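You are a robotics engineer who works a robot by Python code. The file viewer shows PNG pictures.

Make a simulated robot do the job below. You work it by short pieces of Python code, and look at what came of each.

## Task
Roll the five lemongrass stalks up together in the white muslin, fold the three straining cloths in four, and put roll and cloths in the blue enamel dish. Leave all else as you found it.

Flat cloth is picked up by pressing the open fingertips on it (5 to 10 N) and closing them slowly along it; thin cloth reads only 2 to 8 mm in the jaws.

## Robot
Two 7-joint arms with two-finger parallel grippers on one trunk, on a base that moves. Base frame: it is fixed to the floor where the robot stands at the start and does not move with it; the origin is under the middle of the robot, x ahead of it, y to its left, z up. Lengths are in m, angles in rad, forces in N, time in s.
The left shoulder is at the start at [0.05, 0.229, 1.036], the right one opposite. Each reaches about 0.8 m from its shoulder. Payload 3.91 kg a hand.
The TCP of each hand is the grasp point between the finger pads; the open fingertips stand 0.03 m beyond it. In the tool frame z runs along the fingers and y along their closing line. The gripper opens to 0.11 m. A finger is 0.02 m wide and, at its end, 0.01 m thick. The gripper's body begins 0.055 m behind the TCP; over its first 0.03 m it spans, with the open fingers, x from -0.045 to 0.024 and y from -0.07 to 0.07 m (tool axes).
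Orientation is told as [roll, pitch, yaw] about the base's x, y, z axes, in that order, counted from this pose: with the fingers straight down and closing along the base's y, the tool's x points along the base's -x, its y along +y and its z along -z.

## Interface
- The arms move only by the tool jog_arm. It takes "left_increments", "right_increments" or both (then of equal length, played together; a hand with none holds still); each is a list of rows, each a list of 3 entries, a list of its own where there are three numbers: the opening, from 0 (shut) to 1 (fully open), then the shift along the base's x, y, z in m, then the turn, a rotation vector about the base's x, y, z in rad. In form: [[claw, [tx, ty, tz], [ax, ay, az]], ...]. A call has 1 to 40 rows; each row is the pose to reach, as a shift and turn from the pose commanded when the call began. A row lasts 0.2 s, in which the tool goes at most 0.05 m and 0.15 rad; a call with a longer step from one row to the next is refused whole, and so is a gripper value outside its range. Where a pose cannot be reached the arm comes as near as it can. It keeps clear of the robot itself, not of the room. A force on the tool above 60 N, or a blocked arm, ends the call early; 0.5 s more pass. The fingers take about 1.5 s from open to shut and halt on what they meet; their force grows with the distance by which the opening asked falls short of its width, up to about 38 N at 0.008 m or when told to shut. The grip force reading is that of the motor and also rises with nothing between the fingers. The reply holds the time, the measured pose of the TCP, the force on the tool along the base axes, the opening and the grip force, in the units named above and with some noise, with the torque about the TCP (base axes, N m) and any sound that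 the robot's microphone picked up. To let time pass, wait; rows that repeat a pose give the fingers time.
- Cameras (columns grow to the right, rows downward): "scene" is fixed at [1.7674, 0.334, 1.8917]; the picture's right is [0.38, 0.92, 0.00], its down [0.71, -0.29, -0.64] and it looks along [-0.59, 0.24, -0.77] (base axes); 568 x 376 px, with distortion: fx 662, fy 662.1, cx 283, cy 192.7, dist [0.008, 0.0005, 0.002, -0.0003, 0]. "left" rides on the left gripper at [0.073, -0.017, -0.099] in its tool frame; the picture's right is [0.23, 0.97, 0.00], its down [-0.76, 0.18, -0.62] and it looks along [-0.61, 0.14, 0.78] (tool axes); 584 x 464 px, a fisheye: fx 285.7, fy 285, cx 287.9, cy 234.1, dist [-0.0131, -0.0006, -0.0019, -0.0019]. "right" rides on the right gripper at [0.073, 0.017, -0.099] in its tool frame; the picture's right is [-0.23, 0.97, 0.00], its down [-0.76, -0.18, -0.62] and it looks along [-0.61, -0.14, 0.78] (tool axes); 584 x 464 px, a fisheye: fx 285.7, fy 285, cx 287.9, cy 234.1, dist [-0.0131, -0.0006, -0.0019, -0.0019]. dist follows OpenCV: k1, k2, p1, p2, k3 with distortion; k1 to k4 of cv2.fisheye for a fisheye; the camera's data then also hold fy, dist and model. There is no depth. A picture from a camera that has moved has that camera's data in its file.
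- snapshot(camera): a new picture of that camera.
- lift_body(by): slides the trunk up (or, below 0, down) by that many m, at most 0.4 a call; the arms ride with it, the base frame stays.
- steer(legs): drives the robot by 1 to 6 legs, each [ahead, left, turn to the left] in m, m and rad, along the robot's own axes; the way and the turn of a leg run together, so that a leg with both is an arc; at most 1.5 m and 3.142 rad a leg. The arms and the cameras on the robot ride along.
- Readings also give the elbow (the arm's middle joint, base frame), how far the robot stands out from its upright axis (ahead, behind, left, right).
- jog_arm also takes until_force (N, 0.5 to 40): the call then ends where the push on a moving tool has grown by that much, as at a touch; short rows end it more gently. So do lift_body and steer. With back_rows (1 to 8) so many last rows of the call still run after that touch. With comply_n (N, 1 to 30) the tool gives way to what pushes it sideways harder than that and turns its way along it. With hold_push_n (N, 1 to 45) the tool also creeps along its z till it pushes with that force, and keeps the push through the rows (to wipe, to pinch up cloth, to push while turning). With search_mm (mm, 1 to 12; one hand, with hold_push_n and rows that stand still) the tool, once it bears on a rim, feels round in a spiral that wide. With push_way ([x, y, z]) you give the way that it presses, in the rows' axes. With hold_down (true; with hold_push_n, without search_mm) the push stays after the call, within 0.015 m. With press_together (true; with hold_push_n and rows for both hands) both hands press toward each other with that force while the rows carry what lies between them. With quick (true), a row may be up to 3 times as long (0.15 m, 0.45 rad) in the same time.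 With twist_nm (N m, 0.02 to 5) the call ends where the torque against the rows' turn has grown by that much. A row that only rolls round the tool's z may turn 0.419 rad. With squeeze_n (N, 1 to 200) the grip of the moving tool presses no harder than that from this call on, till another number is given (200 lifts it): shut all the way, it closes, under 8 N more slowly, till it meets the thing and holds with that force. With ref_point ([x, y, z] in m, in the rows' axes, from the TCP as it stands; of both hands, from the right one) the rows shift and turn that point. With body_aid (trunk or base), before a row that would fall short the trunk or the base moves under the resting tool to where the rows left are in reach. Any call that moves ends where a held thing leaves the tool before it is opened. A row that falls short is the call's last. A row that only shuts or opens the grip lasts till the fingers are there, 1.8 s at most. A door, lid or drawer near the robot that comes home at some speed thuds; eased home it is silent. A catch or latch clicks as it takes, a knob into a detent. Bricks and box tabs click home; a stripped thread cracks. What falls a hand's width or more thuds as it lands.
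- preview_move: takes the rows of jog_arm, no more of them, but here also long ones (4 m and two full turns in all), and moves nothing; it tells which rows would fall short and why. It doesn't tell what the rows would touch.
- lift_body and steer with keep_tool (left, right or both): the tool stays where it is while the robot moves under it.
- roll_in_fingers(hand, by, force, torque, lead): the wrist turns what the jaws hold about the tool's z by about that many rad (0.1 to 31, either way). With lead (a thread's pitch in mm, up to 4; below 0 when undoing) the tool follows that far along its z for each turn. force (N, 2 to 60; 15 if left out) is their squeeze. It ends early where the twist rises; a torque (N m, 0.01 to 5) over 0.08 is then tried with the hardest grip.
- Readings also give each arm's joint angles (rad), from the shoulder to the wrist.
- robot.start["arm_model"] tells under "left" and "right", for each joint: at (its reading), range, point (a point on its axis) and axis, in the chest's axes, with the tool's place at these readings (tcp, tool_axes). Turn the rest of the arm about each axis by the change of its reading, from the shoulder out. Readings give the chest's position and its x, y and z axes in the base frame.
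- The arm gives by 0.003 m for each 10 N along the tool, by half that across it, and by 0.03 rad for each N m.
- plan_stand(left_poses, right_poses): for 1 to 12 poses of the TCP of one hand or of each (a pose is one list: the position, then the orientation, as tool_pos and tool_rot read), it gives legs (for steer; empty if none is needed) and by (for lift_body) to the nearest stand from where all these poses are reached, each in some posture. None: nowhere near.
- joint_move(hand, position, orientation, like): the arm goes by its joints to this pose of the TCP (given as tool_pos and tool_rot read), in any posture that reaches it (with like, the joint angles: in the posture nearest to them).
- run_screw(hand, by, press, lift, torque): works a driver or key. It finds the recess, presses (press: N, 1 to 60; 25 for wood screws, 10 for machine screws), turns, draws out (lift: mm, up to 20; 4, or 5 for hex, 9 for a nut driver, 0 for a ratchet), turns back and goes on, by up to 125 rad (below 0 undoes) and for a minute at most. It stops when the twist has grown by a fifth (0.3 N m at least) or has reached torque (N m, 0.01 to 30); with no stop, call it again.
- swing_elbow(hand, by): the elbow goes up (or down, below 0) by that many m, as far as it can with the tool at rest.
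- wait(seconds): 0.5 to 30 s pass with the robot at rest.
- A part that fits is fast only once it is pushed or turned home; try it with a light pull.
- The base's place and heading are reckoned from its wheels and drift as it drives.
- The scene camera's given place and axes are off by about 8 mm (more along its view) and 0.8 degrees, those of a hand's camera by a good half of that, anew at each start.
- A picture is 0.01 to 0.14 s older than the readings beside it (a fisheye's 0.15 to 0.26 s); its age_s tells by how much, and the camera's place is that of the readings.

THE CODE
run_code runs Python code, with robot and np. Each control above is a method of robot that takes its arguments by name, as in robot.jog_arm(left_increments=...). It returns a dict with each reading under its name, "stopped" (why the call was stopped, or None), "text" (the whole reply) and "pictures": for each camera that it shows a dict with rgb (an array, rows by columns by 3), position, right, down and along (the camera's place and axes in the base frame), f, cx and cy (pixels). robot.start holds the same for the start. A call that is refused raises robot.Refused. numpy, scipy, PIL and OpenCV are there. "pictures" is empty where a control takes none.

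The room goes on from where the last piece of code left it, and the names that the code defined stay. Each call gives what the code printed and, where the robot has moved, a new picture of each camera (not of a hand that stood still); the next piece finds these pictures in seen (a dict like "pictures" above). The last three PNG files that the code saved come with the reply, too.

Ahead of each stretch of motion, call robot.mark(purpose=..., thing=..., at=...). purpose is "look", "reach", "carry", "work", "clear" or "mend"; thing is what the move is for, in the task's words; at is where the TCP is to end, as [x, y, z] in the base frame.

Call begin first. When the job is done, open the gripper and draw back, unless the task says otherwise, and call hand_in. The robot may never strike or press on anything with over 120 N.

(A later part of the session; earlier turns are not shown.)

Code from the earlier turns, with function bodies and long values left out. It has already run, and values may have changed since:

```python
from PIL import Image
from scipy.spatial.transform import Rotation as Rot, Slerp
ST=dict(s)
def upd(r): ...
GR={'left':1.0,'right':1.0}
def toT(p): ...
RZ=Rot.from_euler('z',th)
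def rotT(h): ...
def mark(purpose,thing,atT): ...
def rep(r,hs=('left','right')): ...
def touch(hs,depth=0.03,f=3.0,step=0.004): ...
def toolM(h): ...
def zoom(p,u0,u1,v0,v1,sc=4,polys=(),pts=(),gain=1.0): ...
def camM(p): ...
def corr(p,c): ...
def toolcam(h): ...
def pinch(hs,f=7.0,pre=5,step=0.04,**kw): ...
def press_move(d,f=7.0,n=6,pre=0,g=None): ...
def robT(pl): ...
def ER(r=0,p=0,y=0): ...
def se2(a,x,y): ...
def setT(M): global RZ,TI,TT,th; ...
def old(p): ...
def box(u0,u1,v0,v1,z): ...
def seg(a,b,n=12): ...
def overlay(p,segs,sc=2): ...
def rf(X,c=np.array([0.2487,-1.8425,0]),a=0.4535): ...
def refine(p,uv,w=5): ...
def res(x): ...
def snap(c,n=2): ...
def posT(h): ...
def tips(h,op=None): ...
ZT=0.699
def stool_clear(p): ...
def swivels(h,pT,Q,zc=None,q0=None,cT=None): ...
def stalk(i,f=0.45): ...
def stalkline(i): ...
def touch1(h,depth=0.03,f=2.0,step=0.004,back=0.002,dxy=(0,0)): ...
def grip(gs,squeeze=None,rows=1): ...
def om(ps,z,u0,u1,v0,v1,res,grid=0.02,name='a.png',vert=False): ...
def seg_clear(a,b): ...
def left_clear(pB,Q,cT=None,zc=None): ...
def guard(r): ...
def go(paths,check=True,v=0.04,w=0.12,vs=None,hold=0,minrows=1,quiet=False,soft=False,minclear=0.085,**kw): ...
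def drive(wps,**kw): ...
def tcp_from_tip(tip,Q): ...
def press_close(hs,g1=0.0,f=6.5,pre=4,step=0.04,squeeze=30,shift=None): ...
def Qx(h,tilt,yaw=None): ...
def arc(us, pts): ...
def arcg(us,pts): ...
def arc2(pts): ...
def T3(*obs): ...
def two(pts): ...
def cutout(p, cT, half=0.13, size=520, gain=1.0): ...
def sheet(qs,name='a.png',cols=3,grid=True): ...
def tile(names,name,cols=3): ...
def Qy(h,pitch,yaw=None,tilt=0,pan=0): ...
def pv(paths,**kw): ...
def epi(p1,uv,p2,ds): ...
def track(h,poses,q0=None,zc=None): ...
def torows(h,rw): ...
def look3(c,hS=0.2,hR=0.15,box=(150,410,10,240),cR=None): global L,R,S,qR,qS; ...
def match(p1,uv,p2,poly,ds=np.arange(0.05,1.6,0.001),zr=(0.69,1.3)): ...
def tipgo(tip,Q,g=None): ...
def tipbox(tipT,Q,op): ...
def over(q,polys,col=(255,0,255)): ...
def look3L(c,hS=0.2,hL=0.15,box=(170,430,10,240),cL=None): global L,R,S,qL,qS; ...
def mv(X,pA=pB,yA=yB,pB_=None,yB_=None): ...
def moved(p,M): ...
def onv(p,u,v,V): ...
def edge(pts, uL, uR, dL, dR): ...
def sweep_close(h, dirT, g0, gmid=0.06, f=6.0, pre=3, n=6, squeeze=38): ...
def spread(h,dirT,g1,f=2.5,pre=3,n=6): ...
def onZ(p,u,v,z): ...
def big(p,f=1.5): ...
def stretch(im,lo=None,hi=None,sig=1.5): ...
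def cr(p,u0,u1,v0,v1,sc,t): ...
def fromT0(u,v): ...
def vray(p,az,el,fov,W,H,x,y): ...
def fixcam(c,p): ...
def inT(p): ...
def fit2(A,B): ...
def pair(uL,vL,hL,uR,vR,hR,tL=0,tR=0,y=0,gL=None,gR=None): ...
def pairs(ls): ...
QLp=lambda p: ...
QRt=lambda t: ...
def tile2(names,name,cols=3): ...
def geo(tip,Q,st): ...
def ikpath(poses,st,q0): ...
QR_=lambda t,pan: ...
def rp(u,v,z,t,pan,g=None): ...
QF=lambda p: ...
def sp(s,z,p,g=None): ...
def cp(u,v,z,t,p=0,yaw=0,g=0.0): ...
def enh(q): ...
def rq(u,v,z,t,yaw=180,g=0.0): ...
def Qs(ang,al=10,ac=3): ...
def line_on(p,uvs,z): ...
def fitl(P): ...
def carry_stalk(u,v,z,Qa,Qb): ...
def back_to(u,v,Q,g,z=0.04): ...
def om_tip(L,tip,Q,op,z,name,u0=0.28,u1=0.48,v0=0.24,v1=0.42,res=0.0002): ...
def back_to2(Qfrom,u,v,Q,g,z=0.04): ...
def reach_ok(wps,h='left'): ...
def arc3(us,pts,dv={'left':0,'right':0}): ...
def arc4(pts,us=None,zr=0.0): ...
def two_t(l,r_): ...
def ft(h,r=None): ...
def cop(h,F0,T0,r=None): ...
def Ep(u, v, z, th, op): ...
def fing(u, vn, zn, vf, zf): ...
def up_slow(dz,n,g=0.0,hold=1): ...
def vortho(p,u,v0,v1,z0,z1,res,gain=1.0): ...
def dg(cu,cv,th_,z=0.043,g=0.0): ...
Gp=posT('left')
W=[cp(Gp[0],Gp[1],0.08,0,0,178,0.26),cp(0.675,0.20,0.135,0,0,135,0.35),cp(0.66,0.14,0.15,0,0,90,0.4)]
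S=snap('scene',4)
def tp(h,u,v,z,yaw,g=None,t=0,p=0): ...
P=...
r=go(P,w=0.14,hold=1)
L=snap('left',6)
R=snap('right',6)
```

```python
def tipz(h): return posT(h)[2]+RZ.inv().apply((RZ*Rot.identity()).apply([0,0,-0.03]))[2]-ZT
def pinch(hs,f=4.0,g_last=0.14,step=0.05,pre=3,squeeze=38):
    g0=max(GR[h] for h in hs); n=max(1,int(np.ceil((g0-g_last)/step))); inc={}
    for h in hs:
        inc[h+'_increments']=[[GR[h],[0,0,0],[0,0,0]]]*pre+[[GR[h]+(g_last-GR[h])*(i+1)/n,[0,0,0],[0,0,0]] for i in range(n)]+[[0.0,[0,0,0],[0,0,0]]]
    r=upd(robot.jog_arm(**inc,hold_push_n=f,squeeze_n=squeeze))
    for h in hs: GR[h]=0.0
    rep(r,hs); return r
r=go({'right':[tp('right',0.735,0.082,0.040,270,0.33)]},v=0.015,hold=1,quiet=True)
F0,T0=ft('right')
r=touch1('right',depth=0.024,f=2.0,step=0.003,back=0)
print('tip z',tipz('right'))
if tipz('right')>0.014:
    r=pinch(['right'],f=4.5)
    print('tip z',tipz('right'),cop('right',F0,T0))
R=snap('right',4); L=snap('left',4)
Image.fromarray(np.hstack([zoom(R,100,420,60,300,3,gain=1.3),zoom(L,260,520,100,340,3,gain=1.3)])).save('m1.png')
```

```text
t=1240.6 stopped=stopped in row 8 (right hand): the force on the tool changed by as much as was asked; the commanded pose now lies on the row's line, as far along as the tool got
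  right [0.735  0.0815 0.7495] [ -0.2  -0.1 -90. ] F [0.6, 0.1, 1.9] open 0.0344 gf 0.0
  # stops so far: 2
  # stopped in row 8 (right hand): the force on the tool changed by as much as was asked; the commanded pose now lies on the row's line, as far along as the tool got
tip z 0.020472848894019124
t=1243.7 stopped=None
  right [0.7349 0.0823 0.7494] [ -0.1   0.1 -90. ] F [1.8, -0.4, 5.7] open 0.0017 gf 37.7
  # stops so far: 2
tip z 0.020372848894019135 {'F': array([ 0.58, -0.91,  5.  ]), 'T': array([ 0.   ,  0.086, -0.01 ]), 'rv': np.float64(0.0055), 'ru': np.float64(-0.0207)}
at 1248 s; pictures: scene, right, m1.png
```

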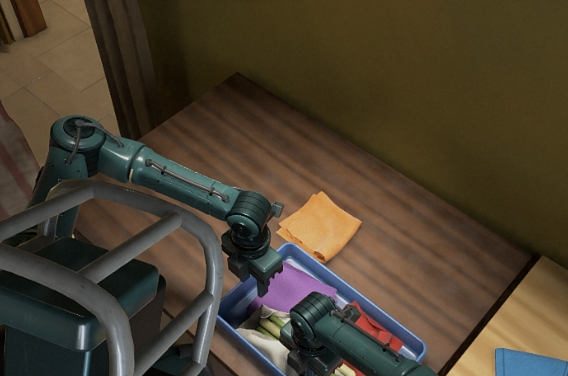

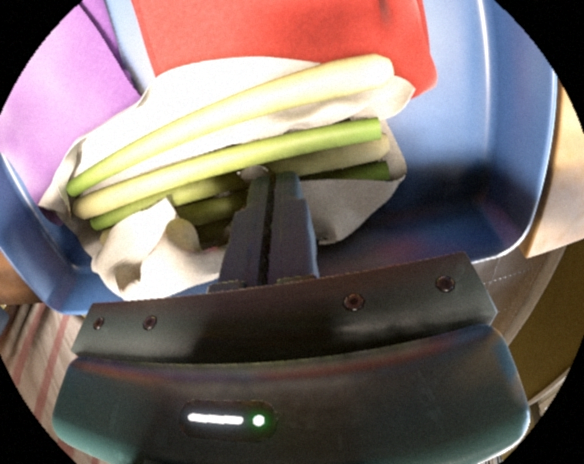

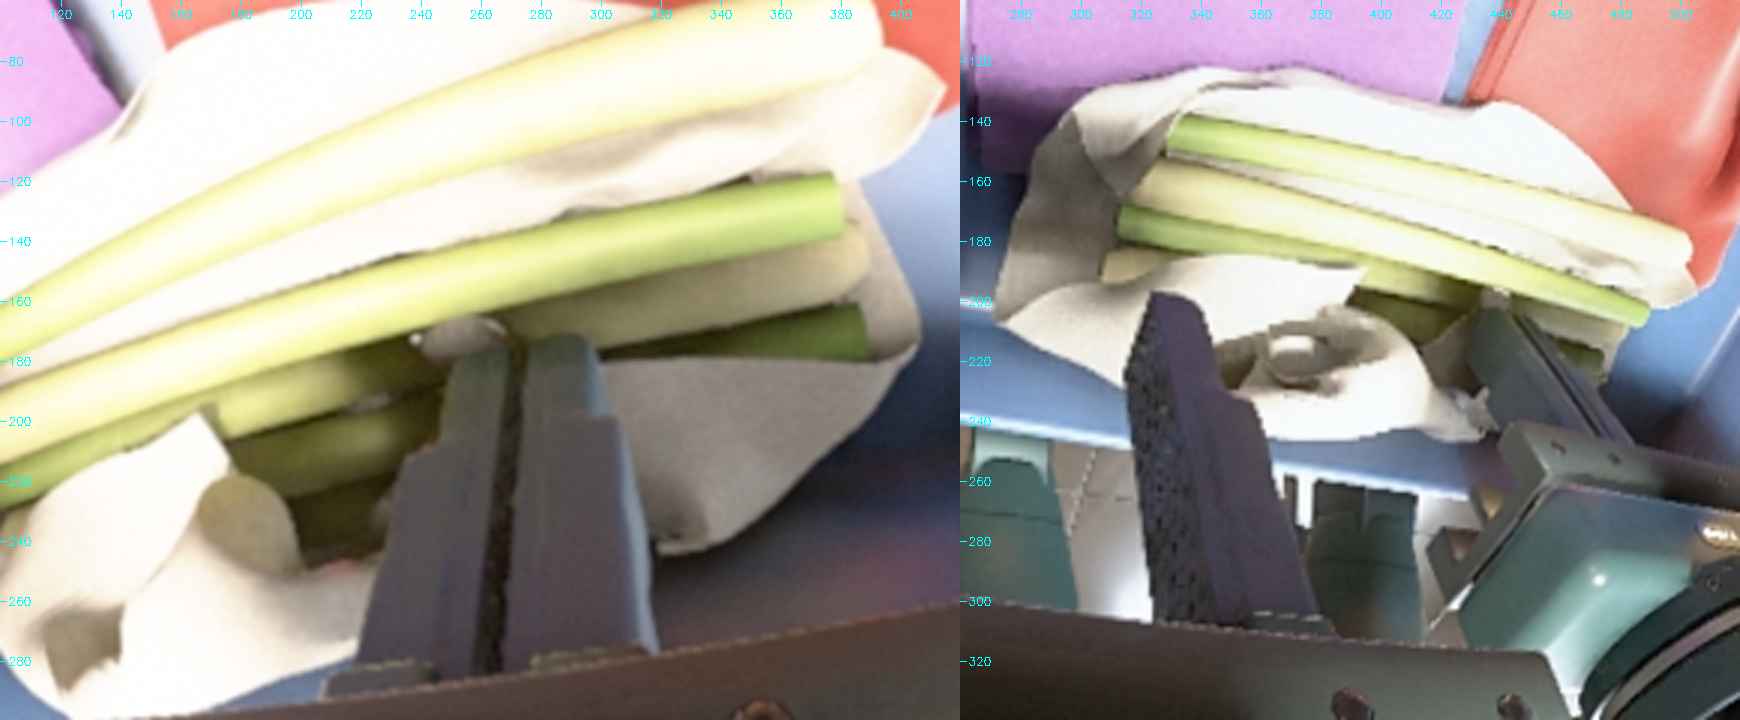

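```python
P={'right':[tp('right',0.742,0.08,0.04,266,0.0),tp('right',0.775,0.07,0.062,240,0.0),tp('right',0.808,0.06,0.072,200,0.0)],
   'left':[tp('left',0.57,0.108,0.105,-90,0.33),tp('left',0.60,0.097,0.085,-90,0.33),tp('left',0.645,0.083,0.06,-90,0.33)]}
pv(P,v=0.015,w=0.13)
r=go(P,v=0.015,w=0.13,hold=1)
L=snap('left',6); R=snap('right',6)
om([L],ZT+0.022,0.55,0.85,0.02,0.17,0.0002,0.01,'m1.png',vert=True)
Image.fromarray(np.hstack([zoom(L,130,560,30,330,2,gain=1.2),zoom(R,100,530,30,330,2,gain=1.2)])).save('m2.png')
```

```text
12 rows; clear 0.130731047921203 | every row is in reach
t=1255.8 stopped=None
  right [0.8088 0.06   0.7994] [   0.    -0.2 -159.9] F [1.1, -0.2, 0.4] open 0.0017 gf 38.2
  left [0.6454 0.083  0.7883] [  0.   -0.2 -90. ] F [-0.2, 0.0, -0.9] open 0.0372 gf 0.0
  # stops so far: 2
  elbows [0.3674 0.0109 1.067 ] [1.1072 0.0158 1.04  ]
at 1256 s; pictures: scene, right, left, m1.png, m2.png
```

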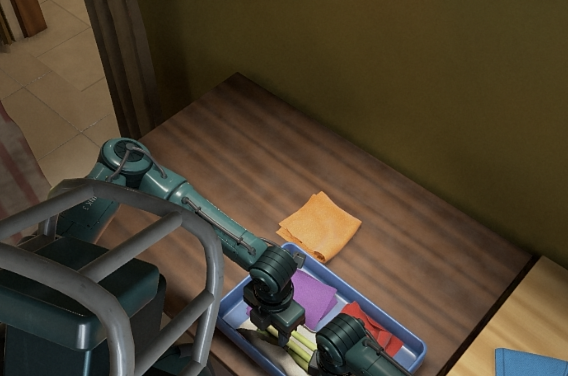

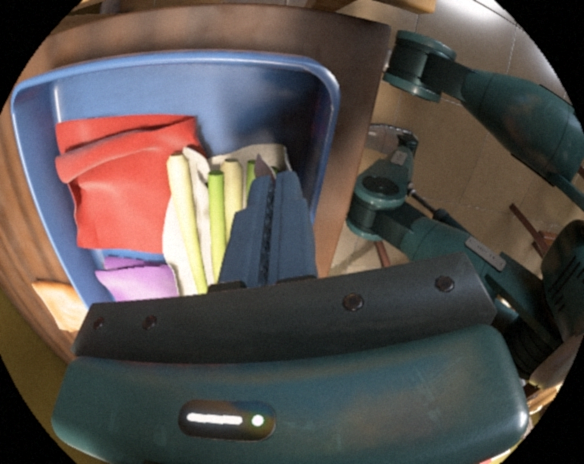

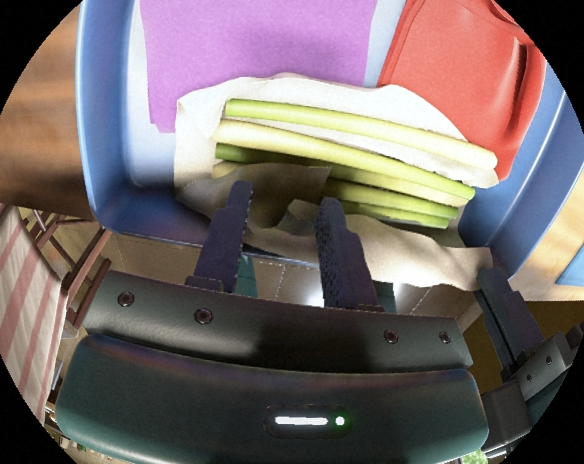

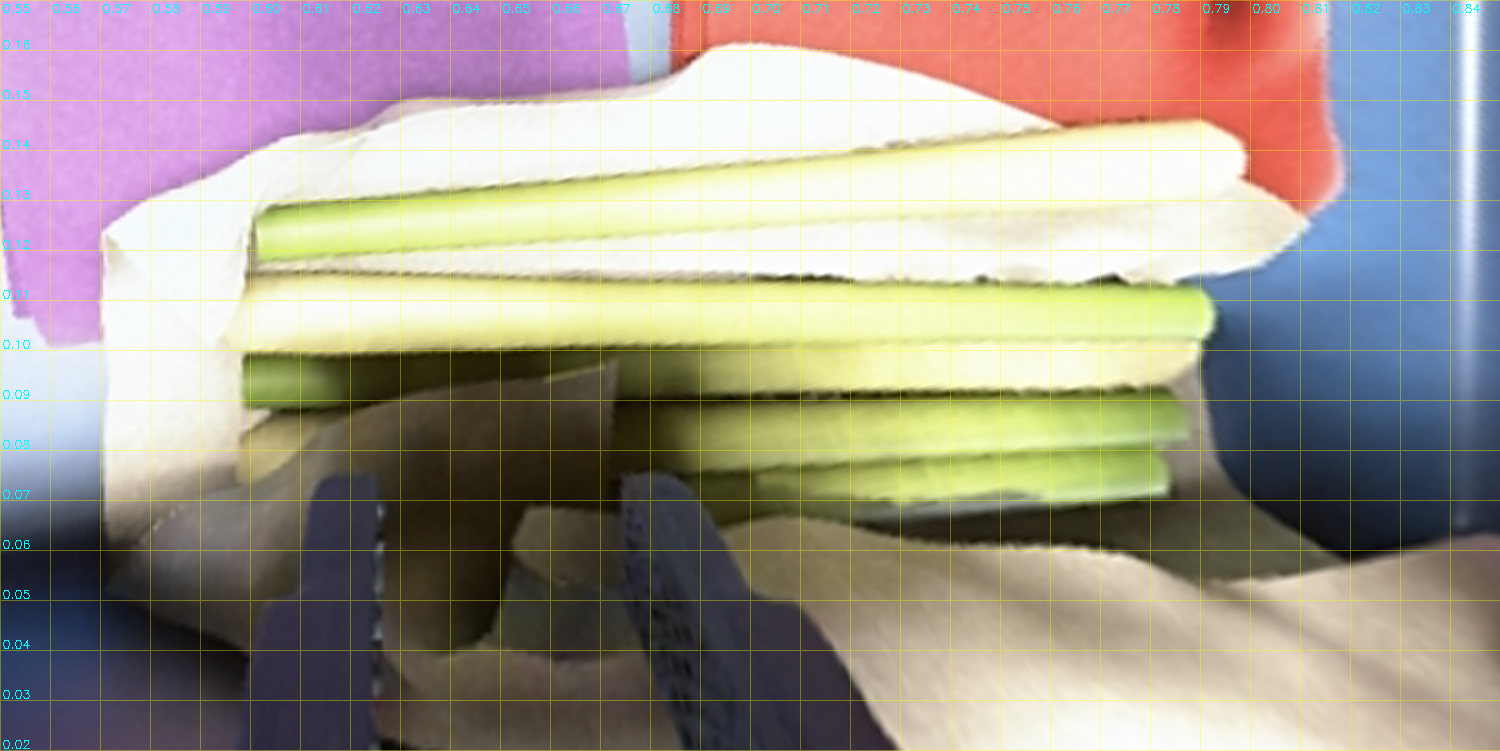

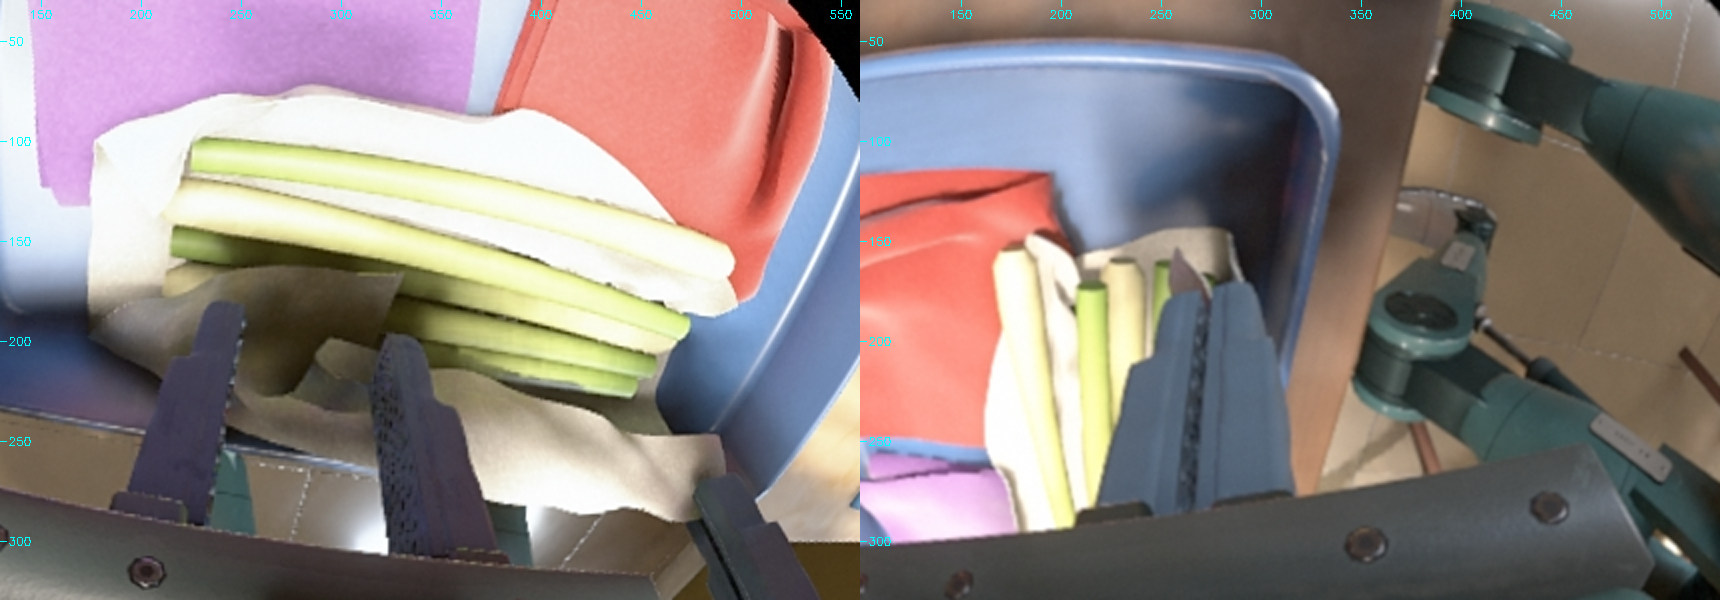

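```python
r=go({'left':[tp('left',0.642,0.086,0.042,-90,0.32)]},v=0.015,hold=1,quiet=True)
F0,T0=ft('left')
r=touch1('left',depth=0.024,f=2.0,step=0.003,back=0)
print('tip z',tipz('left'))
if tipz('left')>0.016:
    r=pinch(['left'],f=4.5)
    print('tip z',tipz('left'),cop('left',F0,T0))
L=snap('left',4); R=snap('right',4)
Image.fromarray(np.hstack([zoom(L,130,560,30,330,2,gain=1.3),zoom(R,100,530,30,330,2,gain=1.2)])).save('m2.png')
```

```text
t=1258.9 stopped=stopped in row 8 (left hand): the force on the tool changed by as much as was asked; the commanded pose now lies on the row's line, as far along as the tool got
  left [0.641  0.0868 0.752 ] [ -0.1  -0.1 -90. ] F [-0.6, 0.1, 0.3] open 0.0342 gf 0.0
  # stops so far: 2
  # stopped in row 8 (left hand): the force on the tool changed by as much as was asked; the commanded pose now lies on the row's line, as far along as the tool got
tip z 0.02300000000000002
t=1262.1 stopped=None
  left [0.6421 0.087  0.7507] [ -0.1   0.4 -89.8] F [-0.7, 0.8, 4.0] open 0.0017 gf 32.7
  # stops so far: 2
tip z 0.021700000000000053 {'F': array([0.36, 0.85, 4.5 ]), 'T': array([0.028, 0.005, 0.   ]), 'rv': np.float64(0.0006), 'ru': np.float64(-0.0034)}
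at 1262 s; pictures: scene, left, m2.png
```

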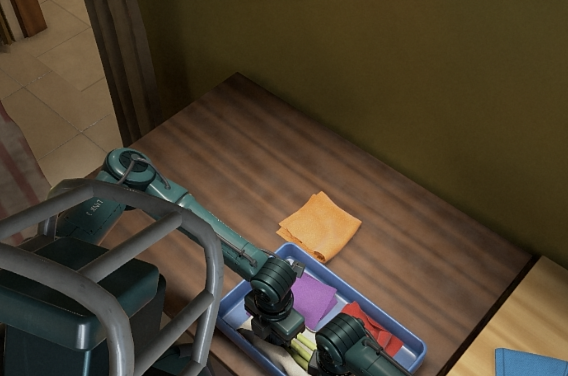

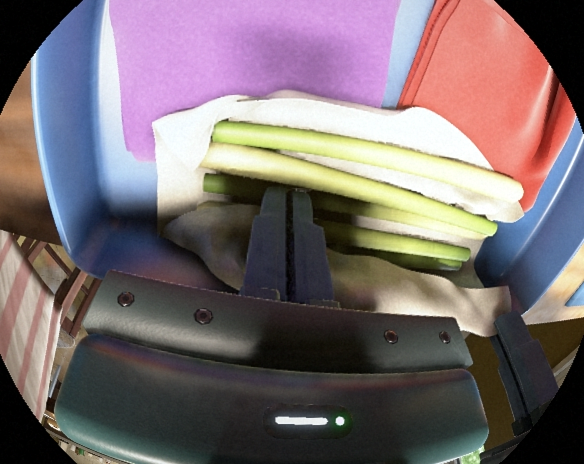

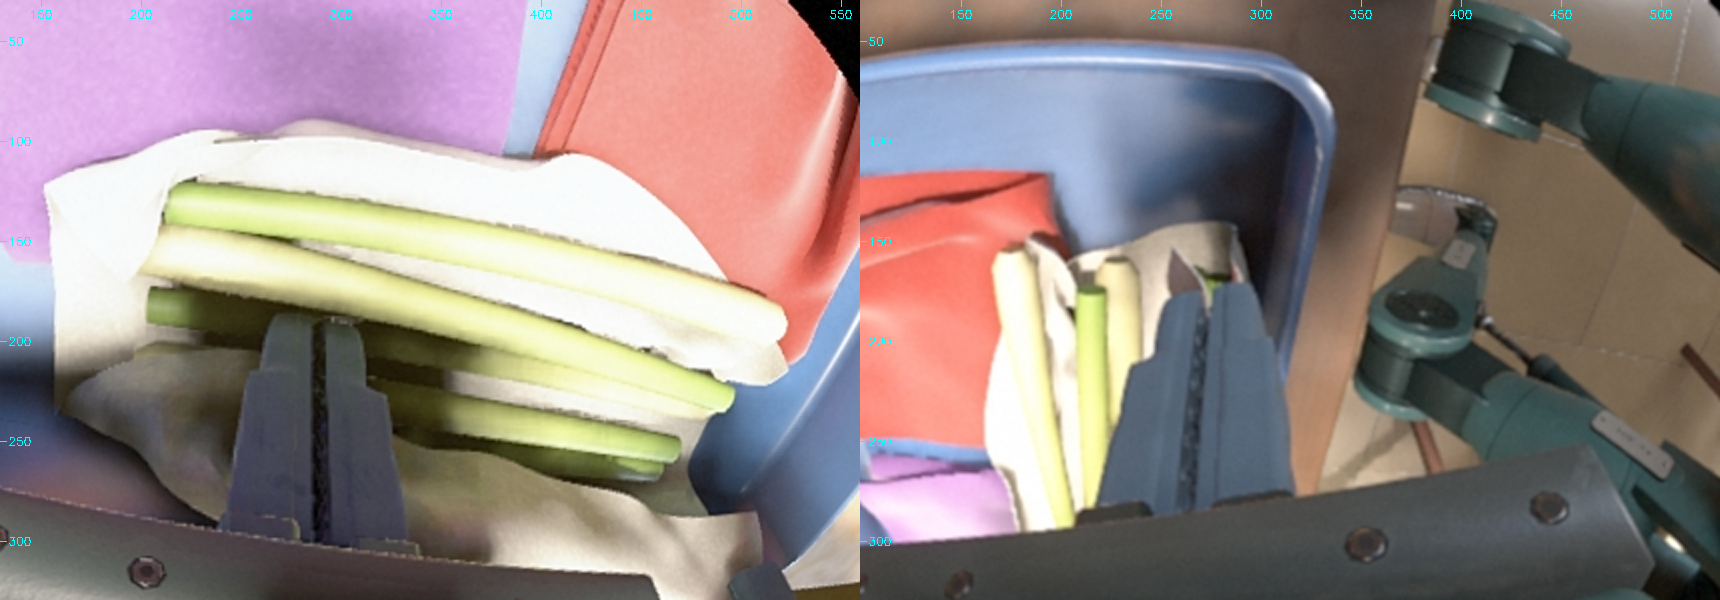

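```python
P={'left':[tp('left',0.638,0.084,0.04,-86,0.0),tp('left',0.608,0.07,0.068,-50,0.0),tp('left',0.588,0.06,0.088,-10,0.0),tp('left',0.586,0.058,0.112,0,0.0)],
   'right':[tp('right',0.808,0.06,0.074,198,0.0),tp('right',0.808,0.06,0.08,190,0.0),tp('right',0.808,0.06,0.09,182,0.0),tp('right',0.808,0.058,0.112,180,0.0)]}
pv(P,v=0.015,w=0.13)
r=go(P,v=0.013,w=0.13,hold=2)
L=snap('left',6); R=snap('right',6); S=snap('scene',4)
Image.fromarray(np.hstack([zoom(L,80,480,0,320,2,gain=1.3),zoom(R,100,500,0,320,2,gain=1.2)])).save('m2.png')
Image.fromarray(zoom(S,210,420,240,376,7,gain=1.3)).save('m1.png')
```

```text
15 rows; clear 0.1256161609262369 | every row is in reach
t=1265.6 stopped=None
  left [0.5854 0.0573 0.8388] [ 0.2 -0.3 -0.4] F [0.1, -0.1, -1.1] open 0.0017 gf 32.9
  right [0.8081 0.0578 0.8408] [  0.1   0.  179.8] F [0.9, -0.2, -0.1] open 0.0017 gf 37.8
  # stops so far: 2
  elbows [ 0.3028 -0.041   1.069 ] [1.1106 0.0168 1.0482]
at 1266 s; pictures: scene, right, left, m2.png, m1.png
```

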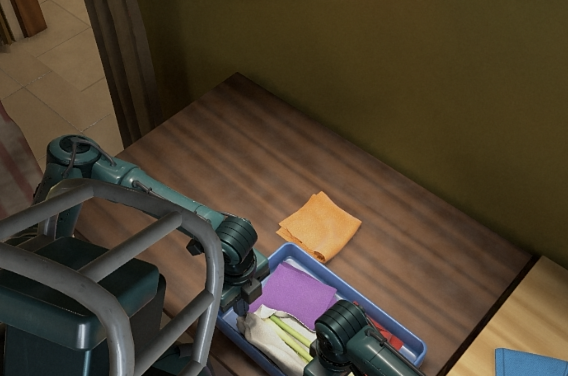

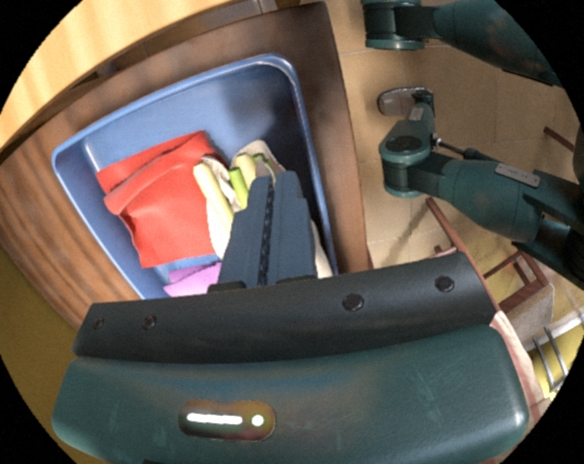

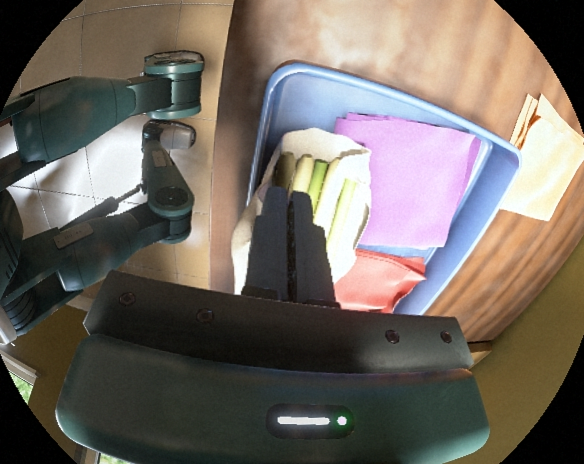

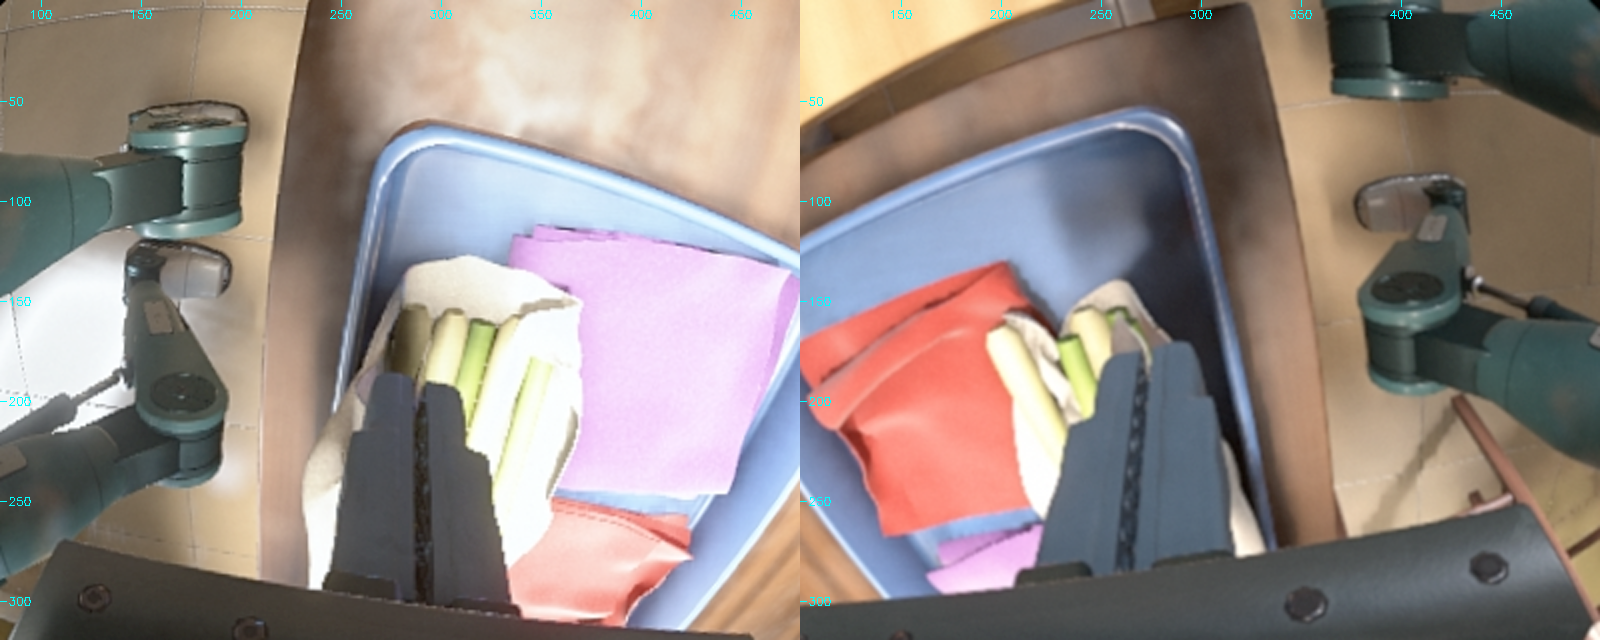

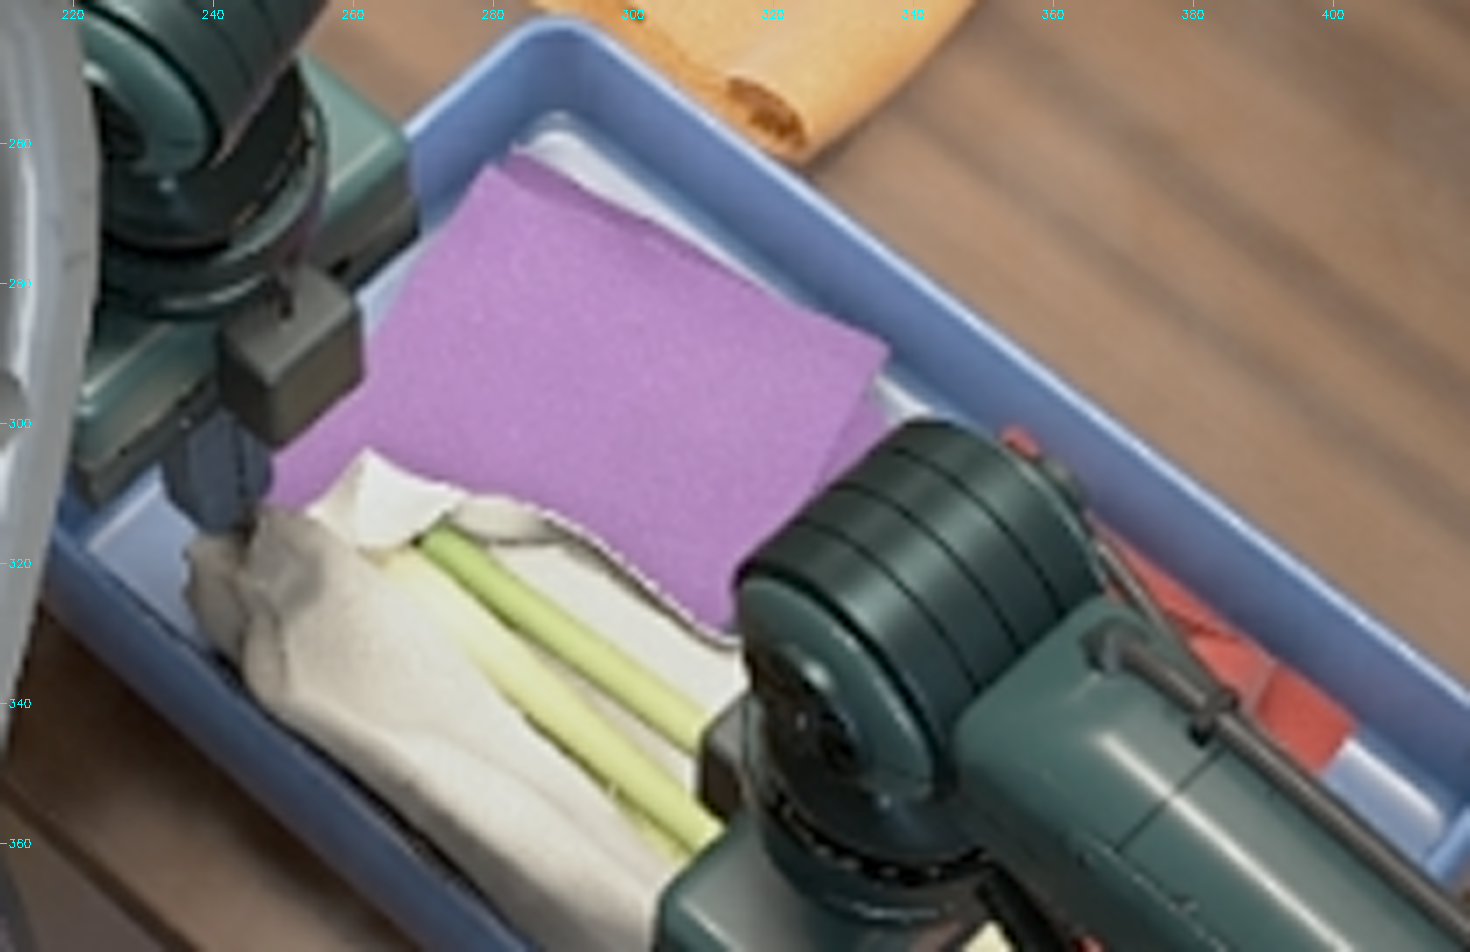

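```python
def both(wl,ul,ur,yl=0,yr=180):
    return {'left':[tp('left',ul,v,z,yl,g,t) for v,z,t,g in wl],'right':[tp('right',ur,v,z,yr,g,t) for v,z,t,g in wl]}
P=both([(0.04,0.108,0,0.0),(0.015,0.085,3,0.0),(0.006,0.055,6,0.0)],0.580,0.813)
pv(P,v=0.015)
pv(both([(0.006,0.055,6,0.2),(-0.02,0.05,6,0.2)],0.580,0.813))
mark('mend','white muslin',list(P['right'][-1][0]))
r=go(P,v=0.014,hold=2)
L=snap('left',6); R=snap('right',6); S=snap('scene',4)
Image.fromarray(np.hstack([zoom(L,130,490,40,320,2,gain=1.3),zoom(R,90,450,40,320,2,gain=1.2)])).save('m2.png')
Image.fromarray(zoom(S,190,400,240,376,7,gain=1.3)).save('m1.png')
```

```text
7 rows; clear 0.0987044701574526 | every row is in reach
4 rows; clear 0.09242538990368136 | every row is in reach
t=1267.9 stopped=None
  left [0.5801 0.0029 0.7838] [6.  0.3 0.3] F [-0.3, 0.1, -0.9] open 0.0017 gf 32.9
  right [0.813  0.0023 0.784 ] [  -5.9   -0.1 -179.9] F [0.5, 0.5, 0.6] open 0.0017 gf 38.1
  # stops so far: 2
  elbows [ 0.2925 -0.0669  1.0391] [ 1.1158 -0.0002  1.012 ]
at 1268 s; pictures: scene, right, left, m2.png, m1.png
```

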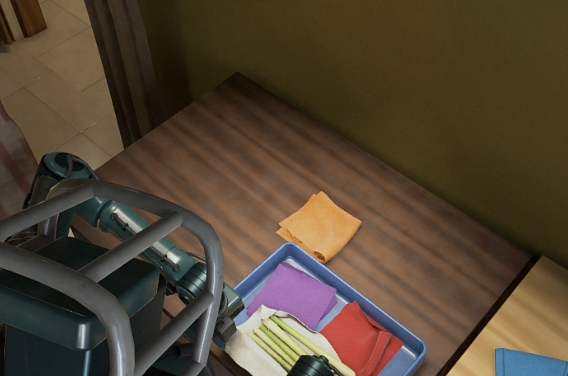

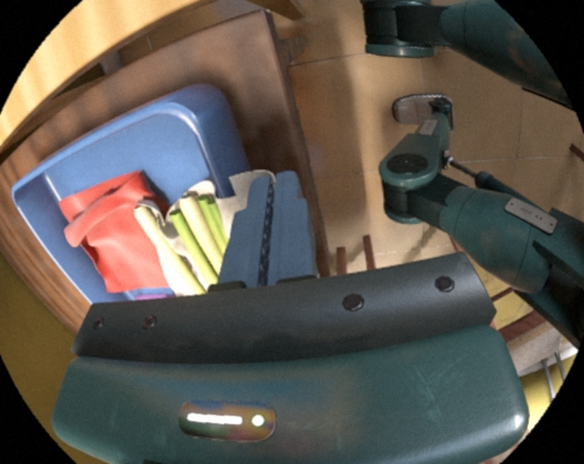

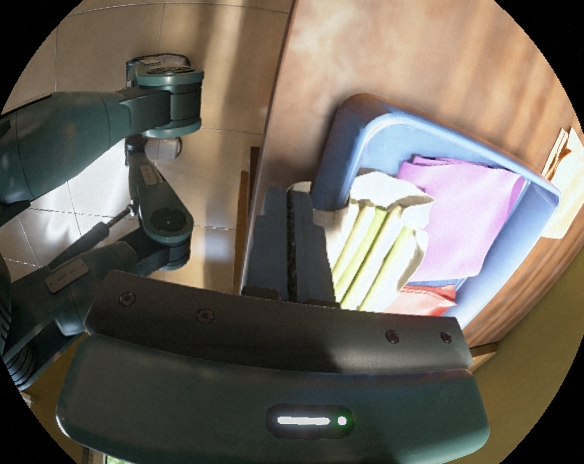

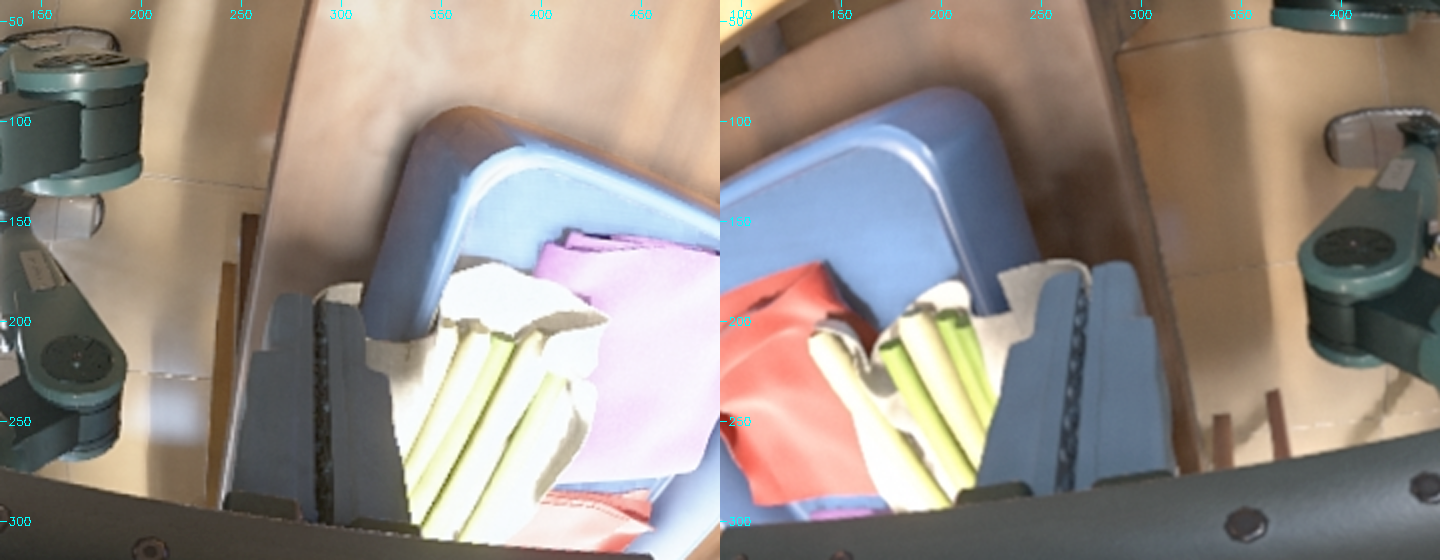

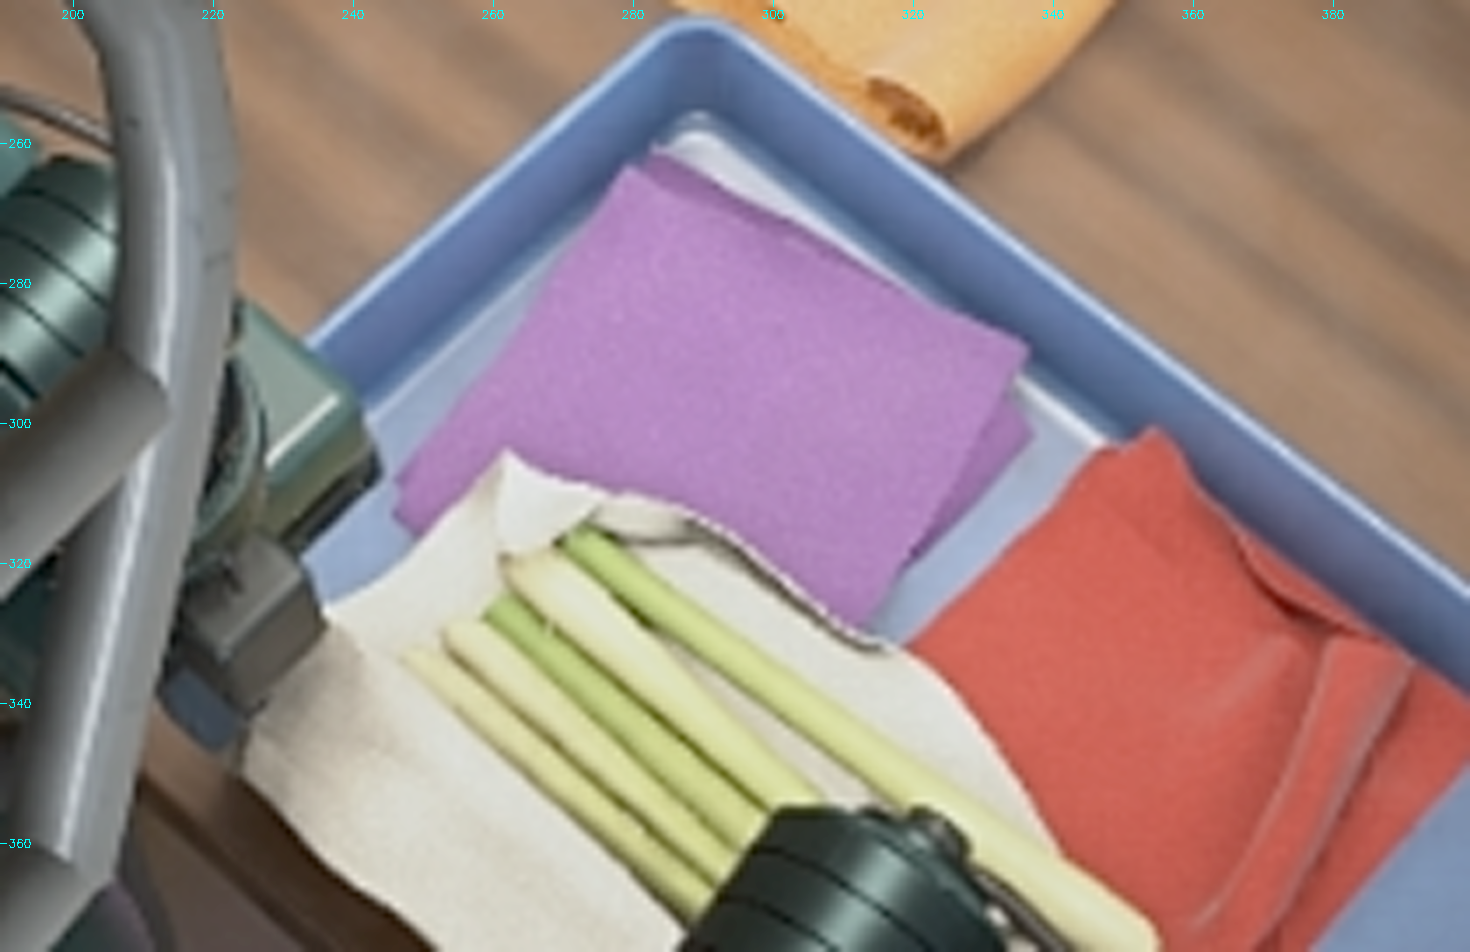

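```python
mark('clear','white muslin',[0.81,0.12,0.84])
r=go(both([(0.002,0.055,6,0.22)],0.580,0.813),minrows=3,hold=1,squeeze_n=200,quiet=True)
r=go(both([(-0.018,0.053,4,0.22),(-0.02,0.085,2,0.24)],0.580,0.813),vs=[0.01,0.018],quiet=True)
mark('reach','white muslin',[0.80,0.12,0.83])
r=go(both([(0.04,0.115,0,0.3),(0.115,0.105,0,0.4)],0.59,0.79),v=0.03,hold=1)
L=snap('left',6); R=snap('right',6); S=snap('scene',4)
om([L,R],ZT+0.018,0.53,0.87,0.0,0.18,0.00022,0.01,'m1.png',vert=True)
Image.fromarray(zoom(S,190,400,240,376,7,gain=1.3)).save('m2.png')
```

```text
t=1272.4 stopped=None
  left [0.5902 0.1149 0.8348] [ 0.2 -0.  -0. ] F [-0.3, 0.0, -0.8] open 0.0448 gf 0.1
  right [0.7897 0.1159 0.8339] [   0.2    0.3 -179.7] F [0.8, -0.1, 0.6] open 0.0423 gf 0.0
  # stops so far: 2
  elbows [ 0.3251 -0.0203  1.069 ] [1.0813 0.0294 1.047 ]
at 1272 s; pictures: scene, right, left, m1.png, m2.png
```

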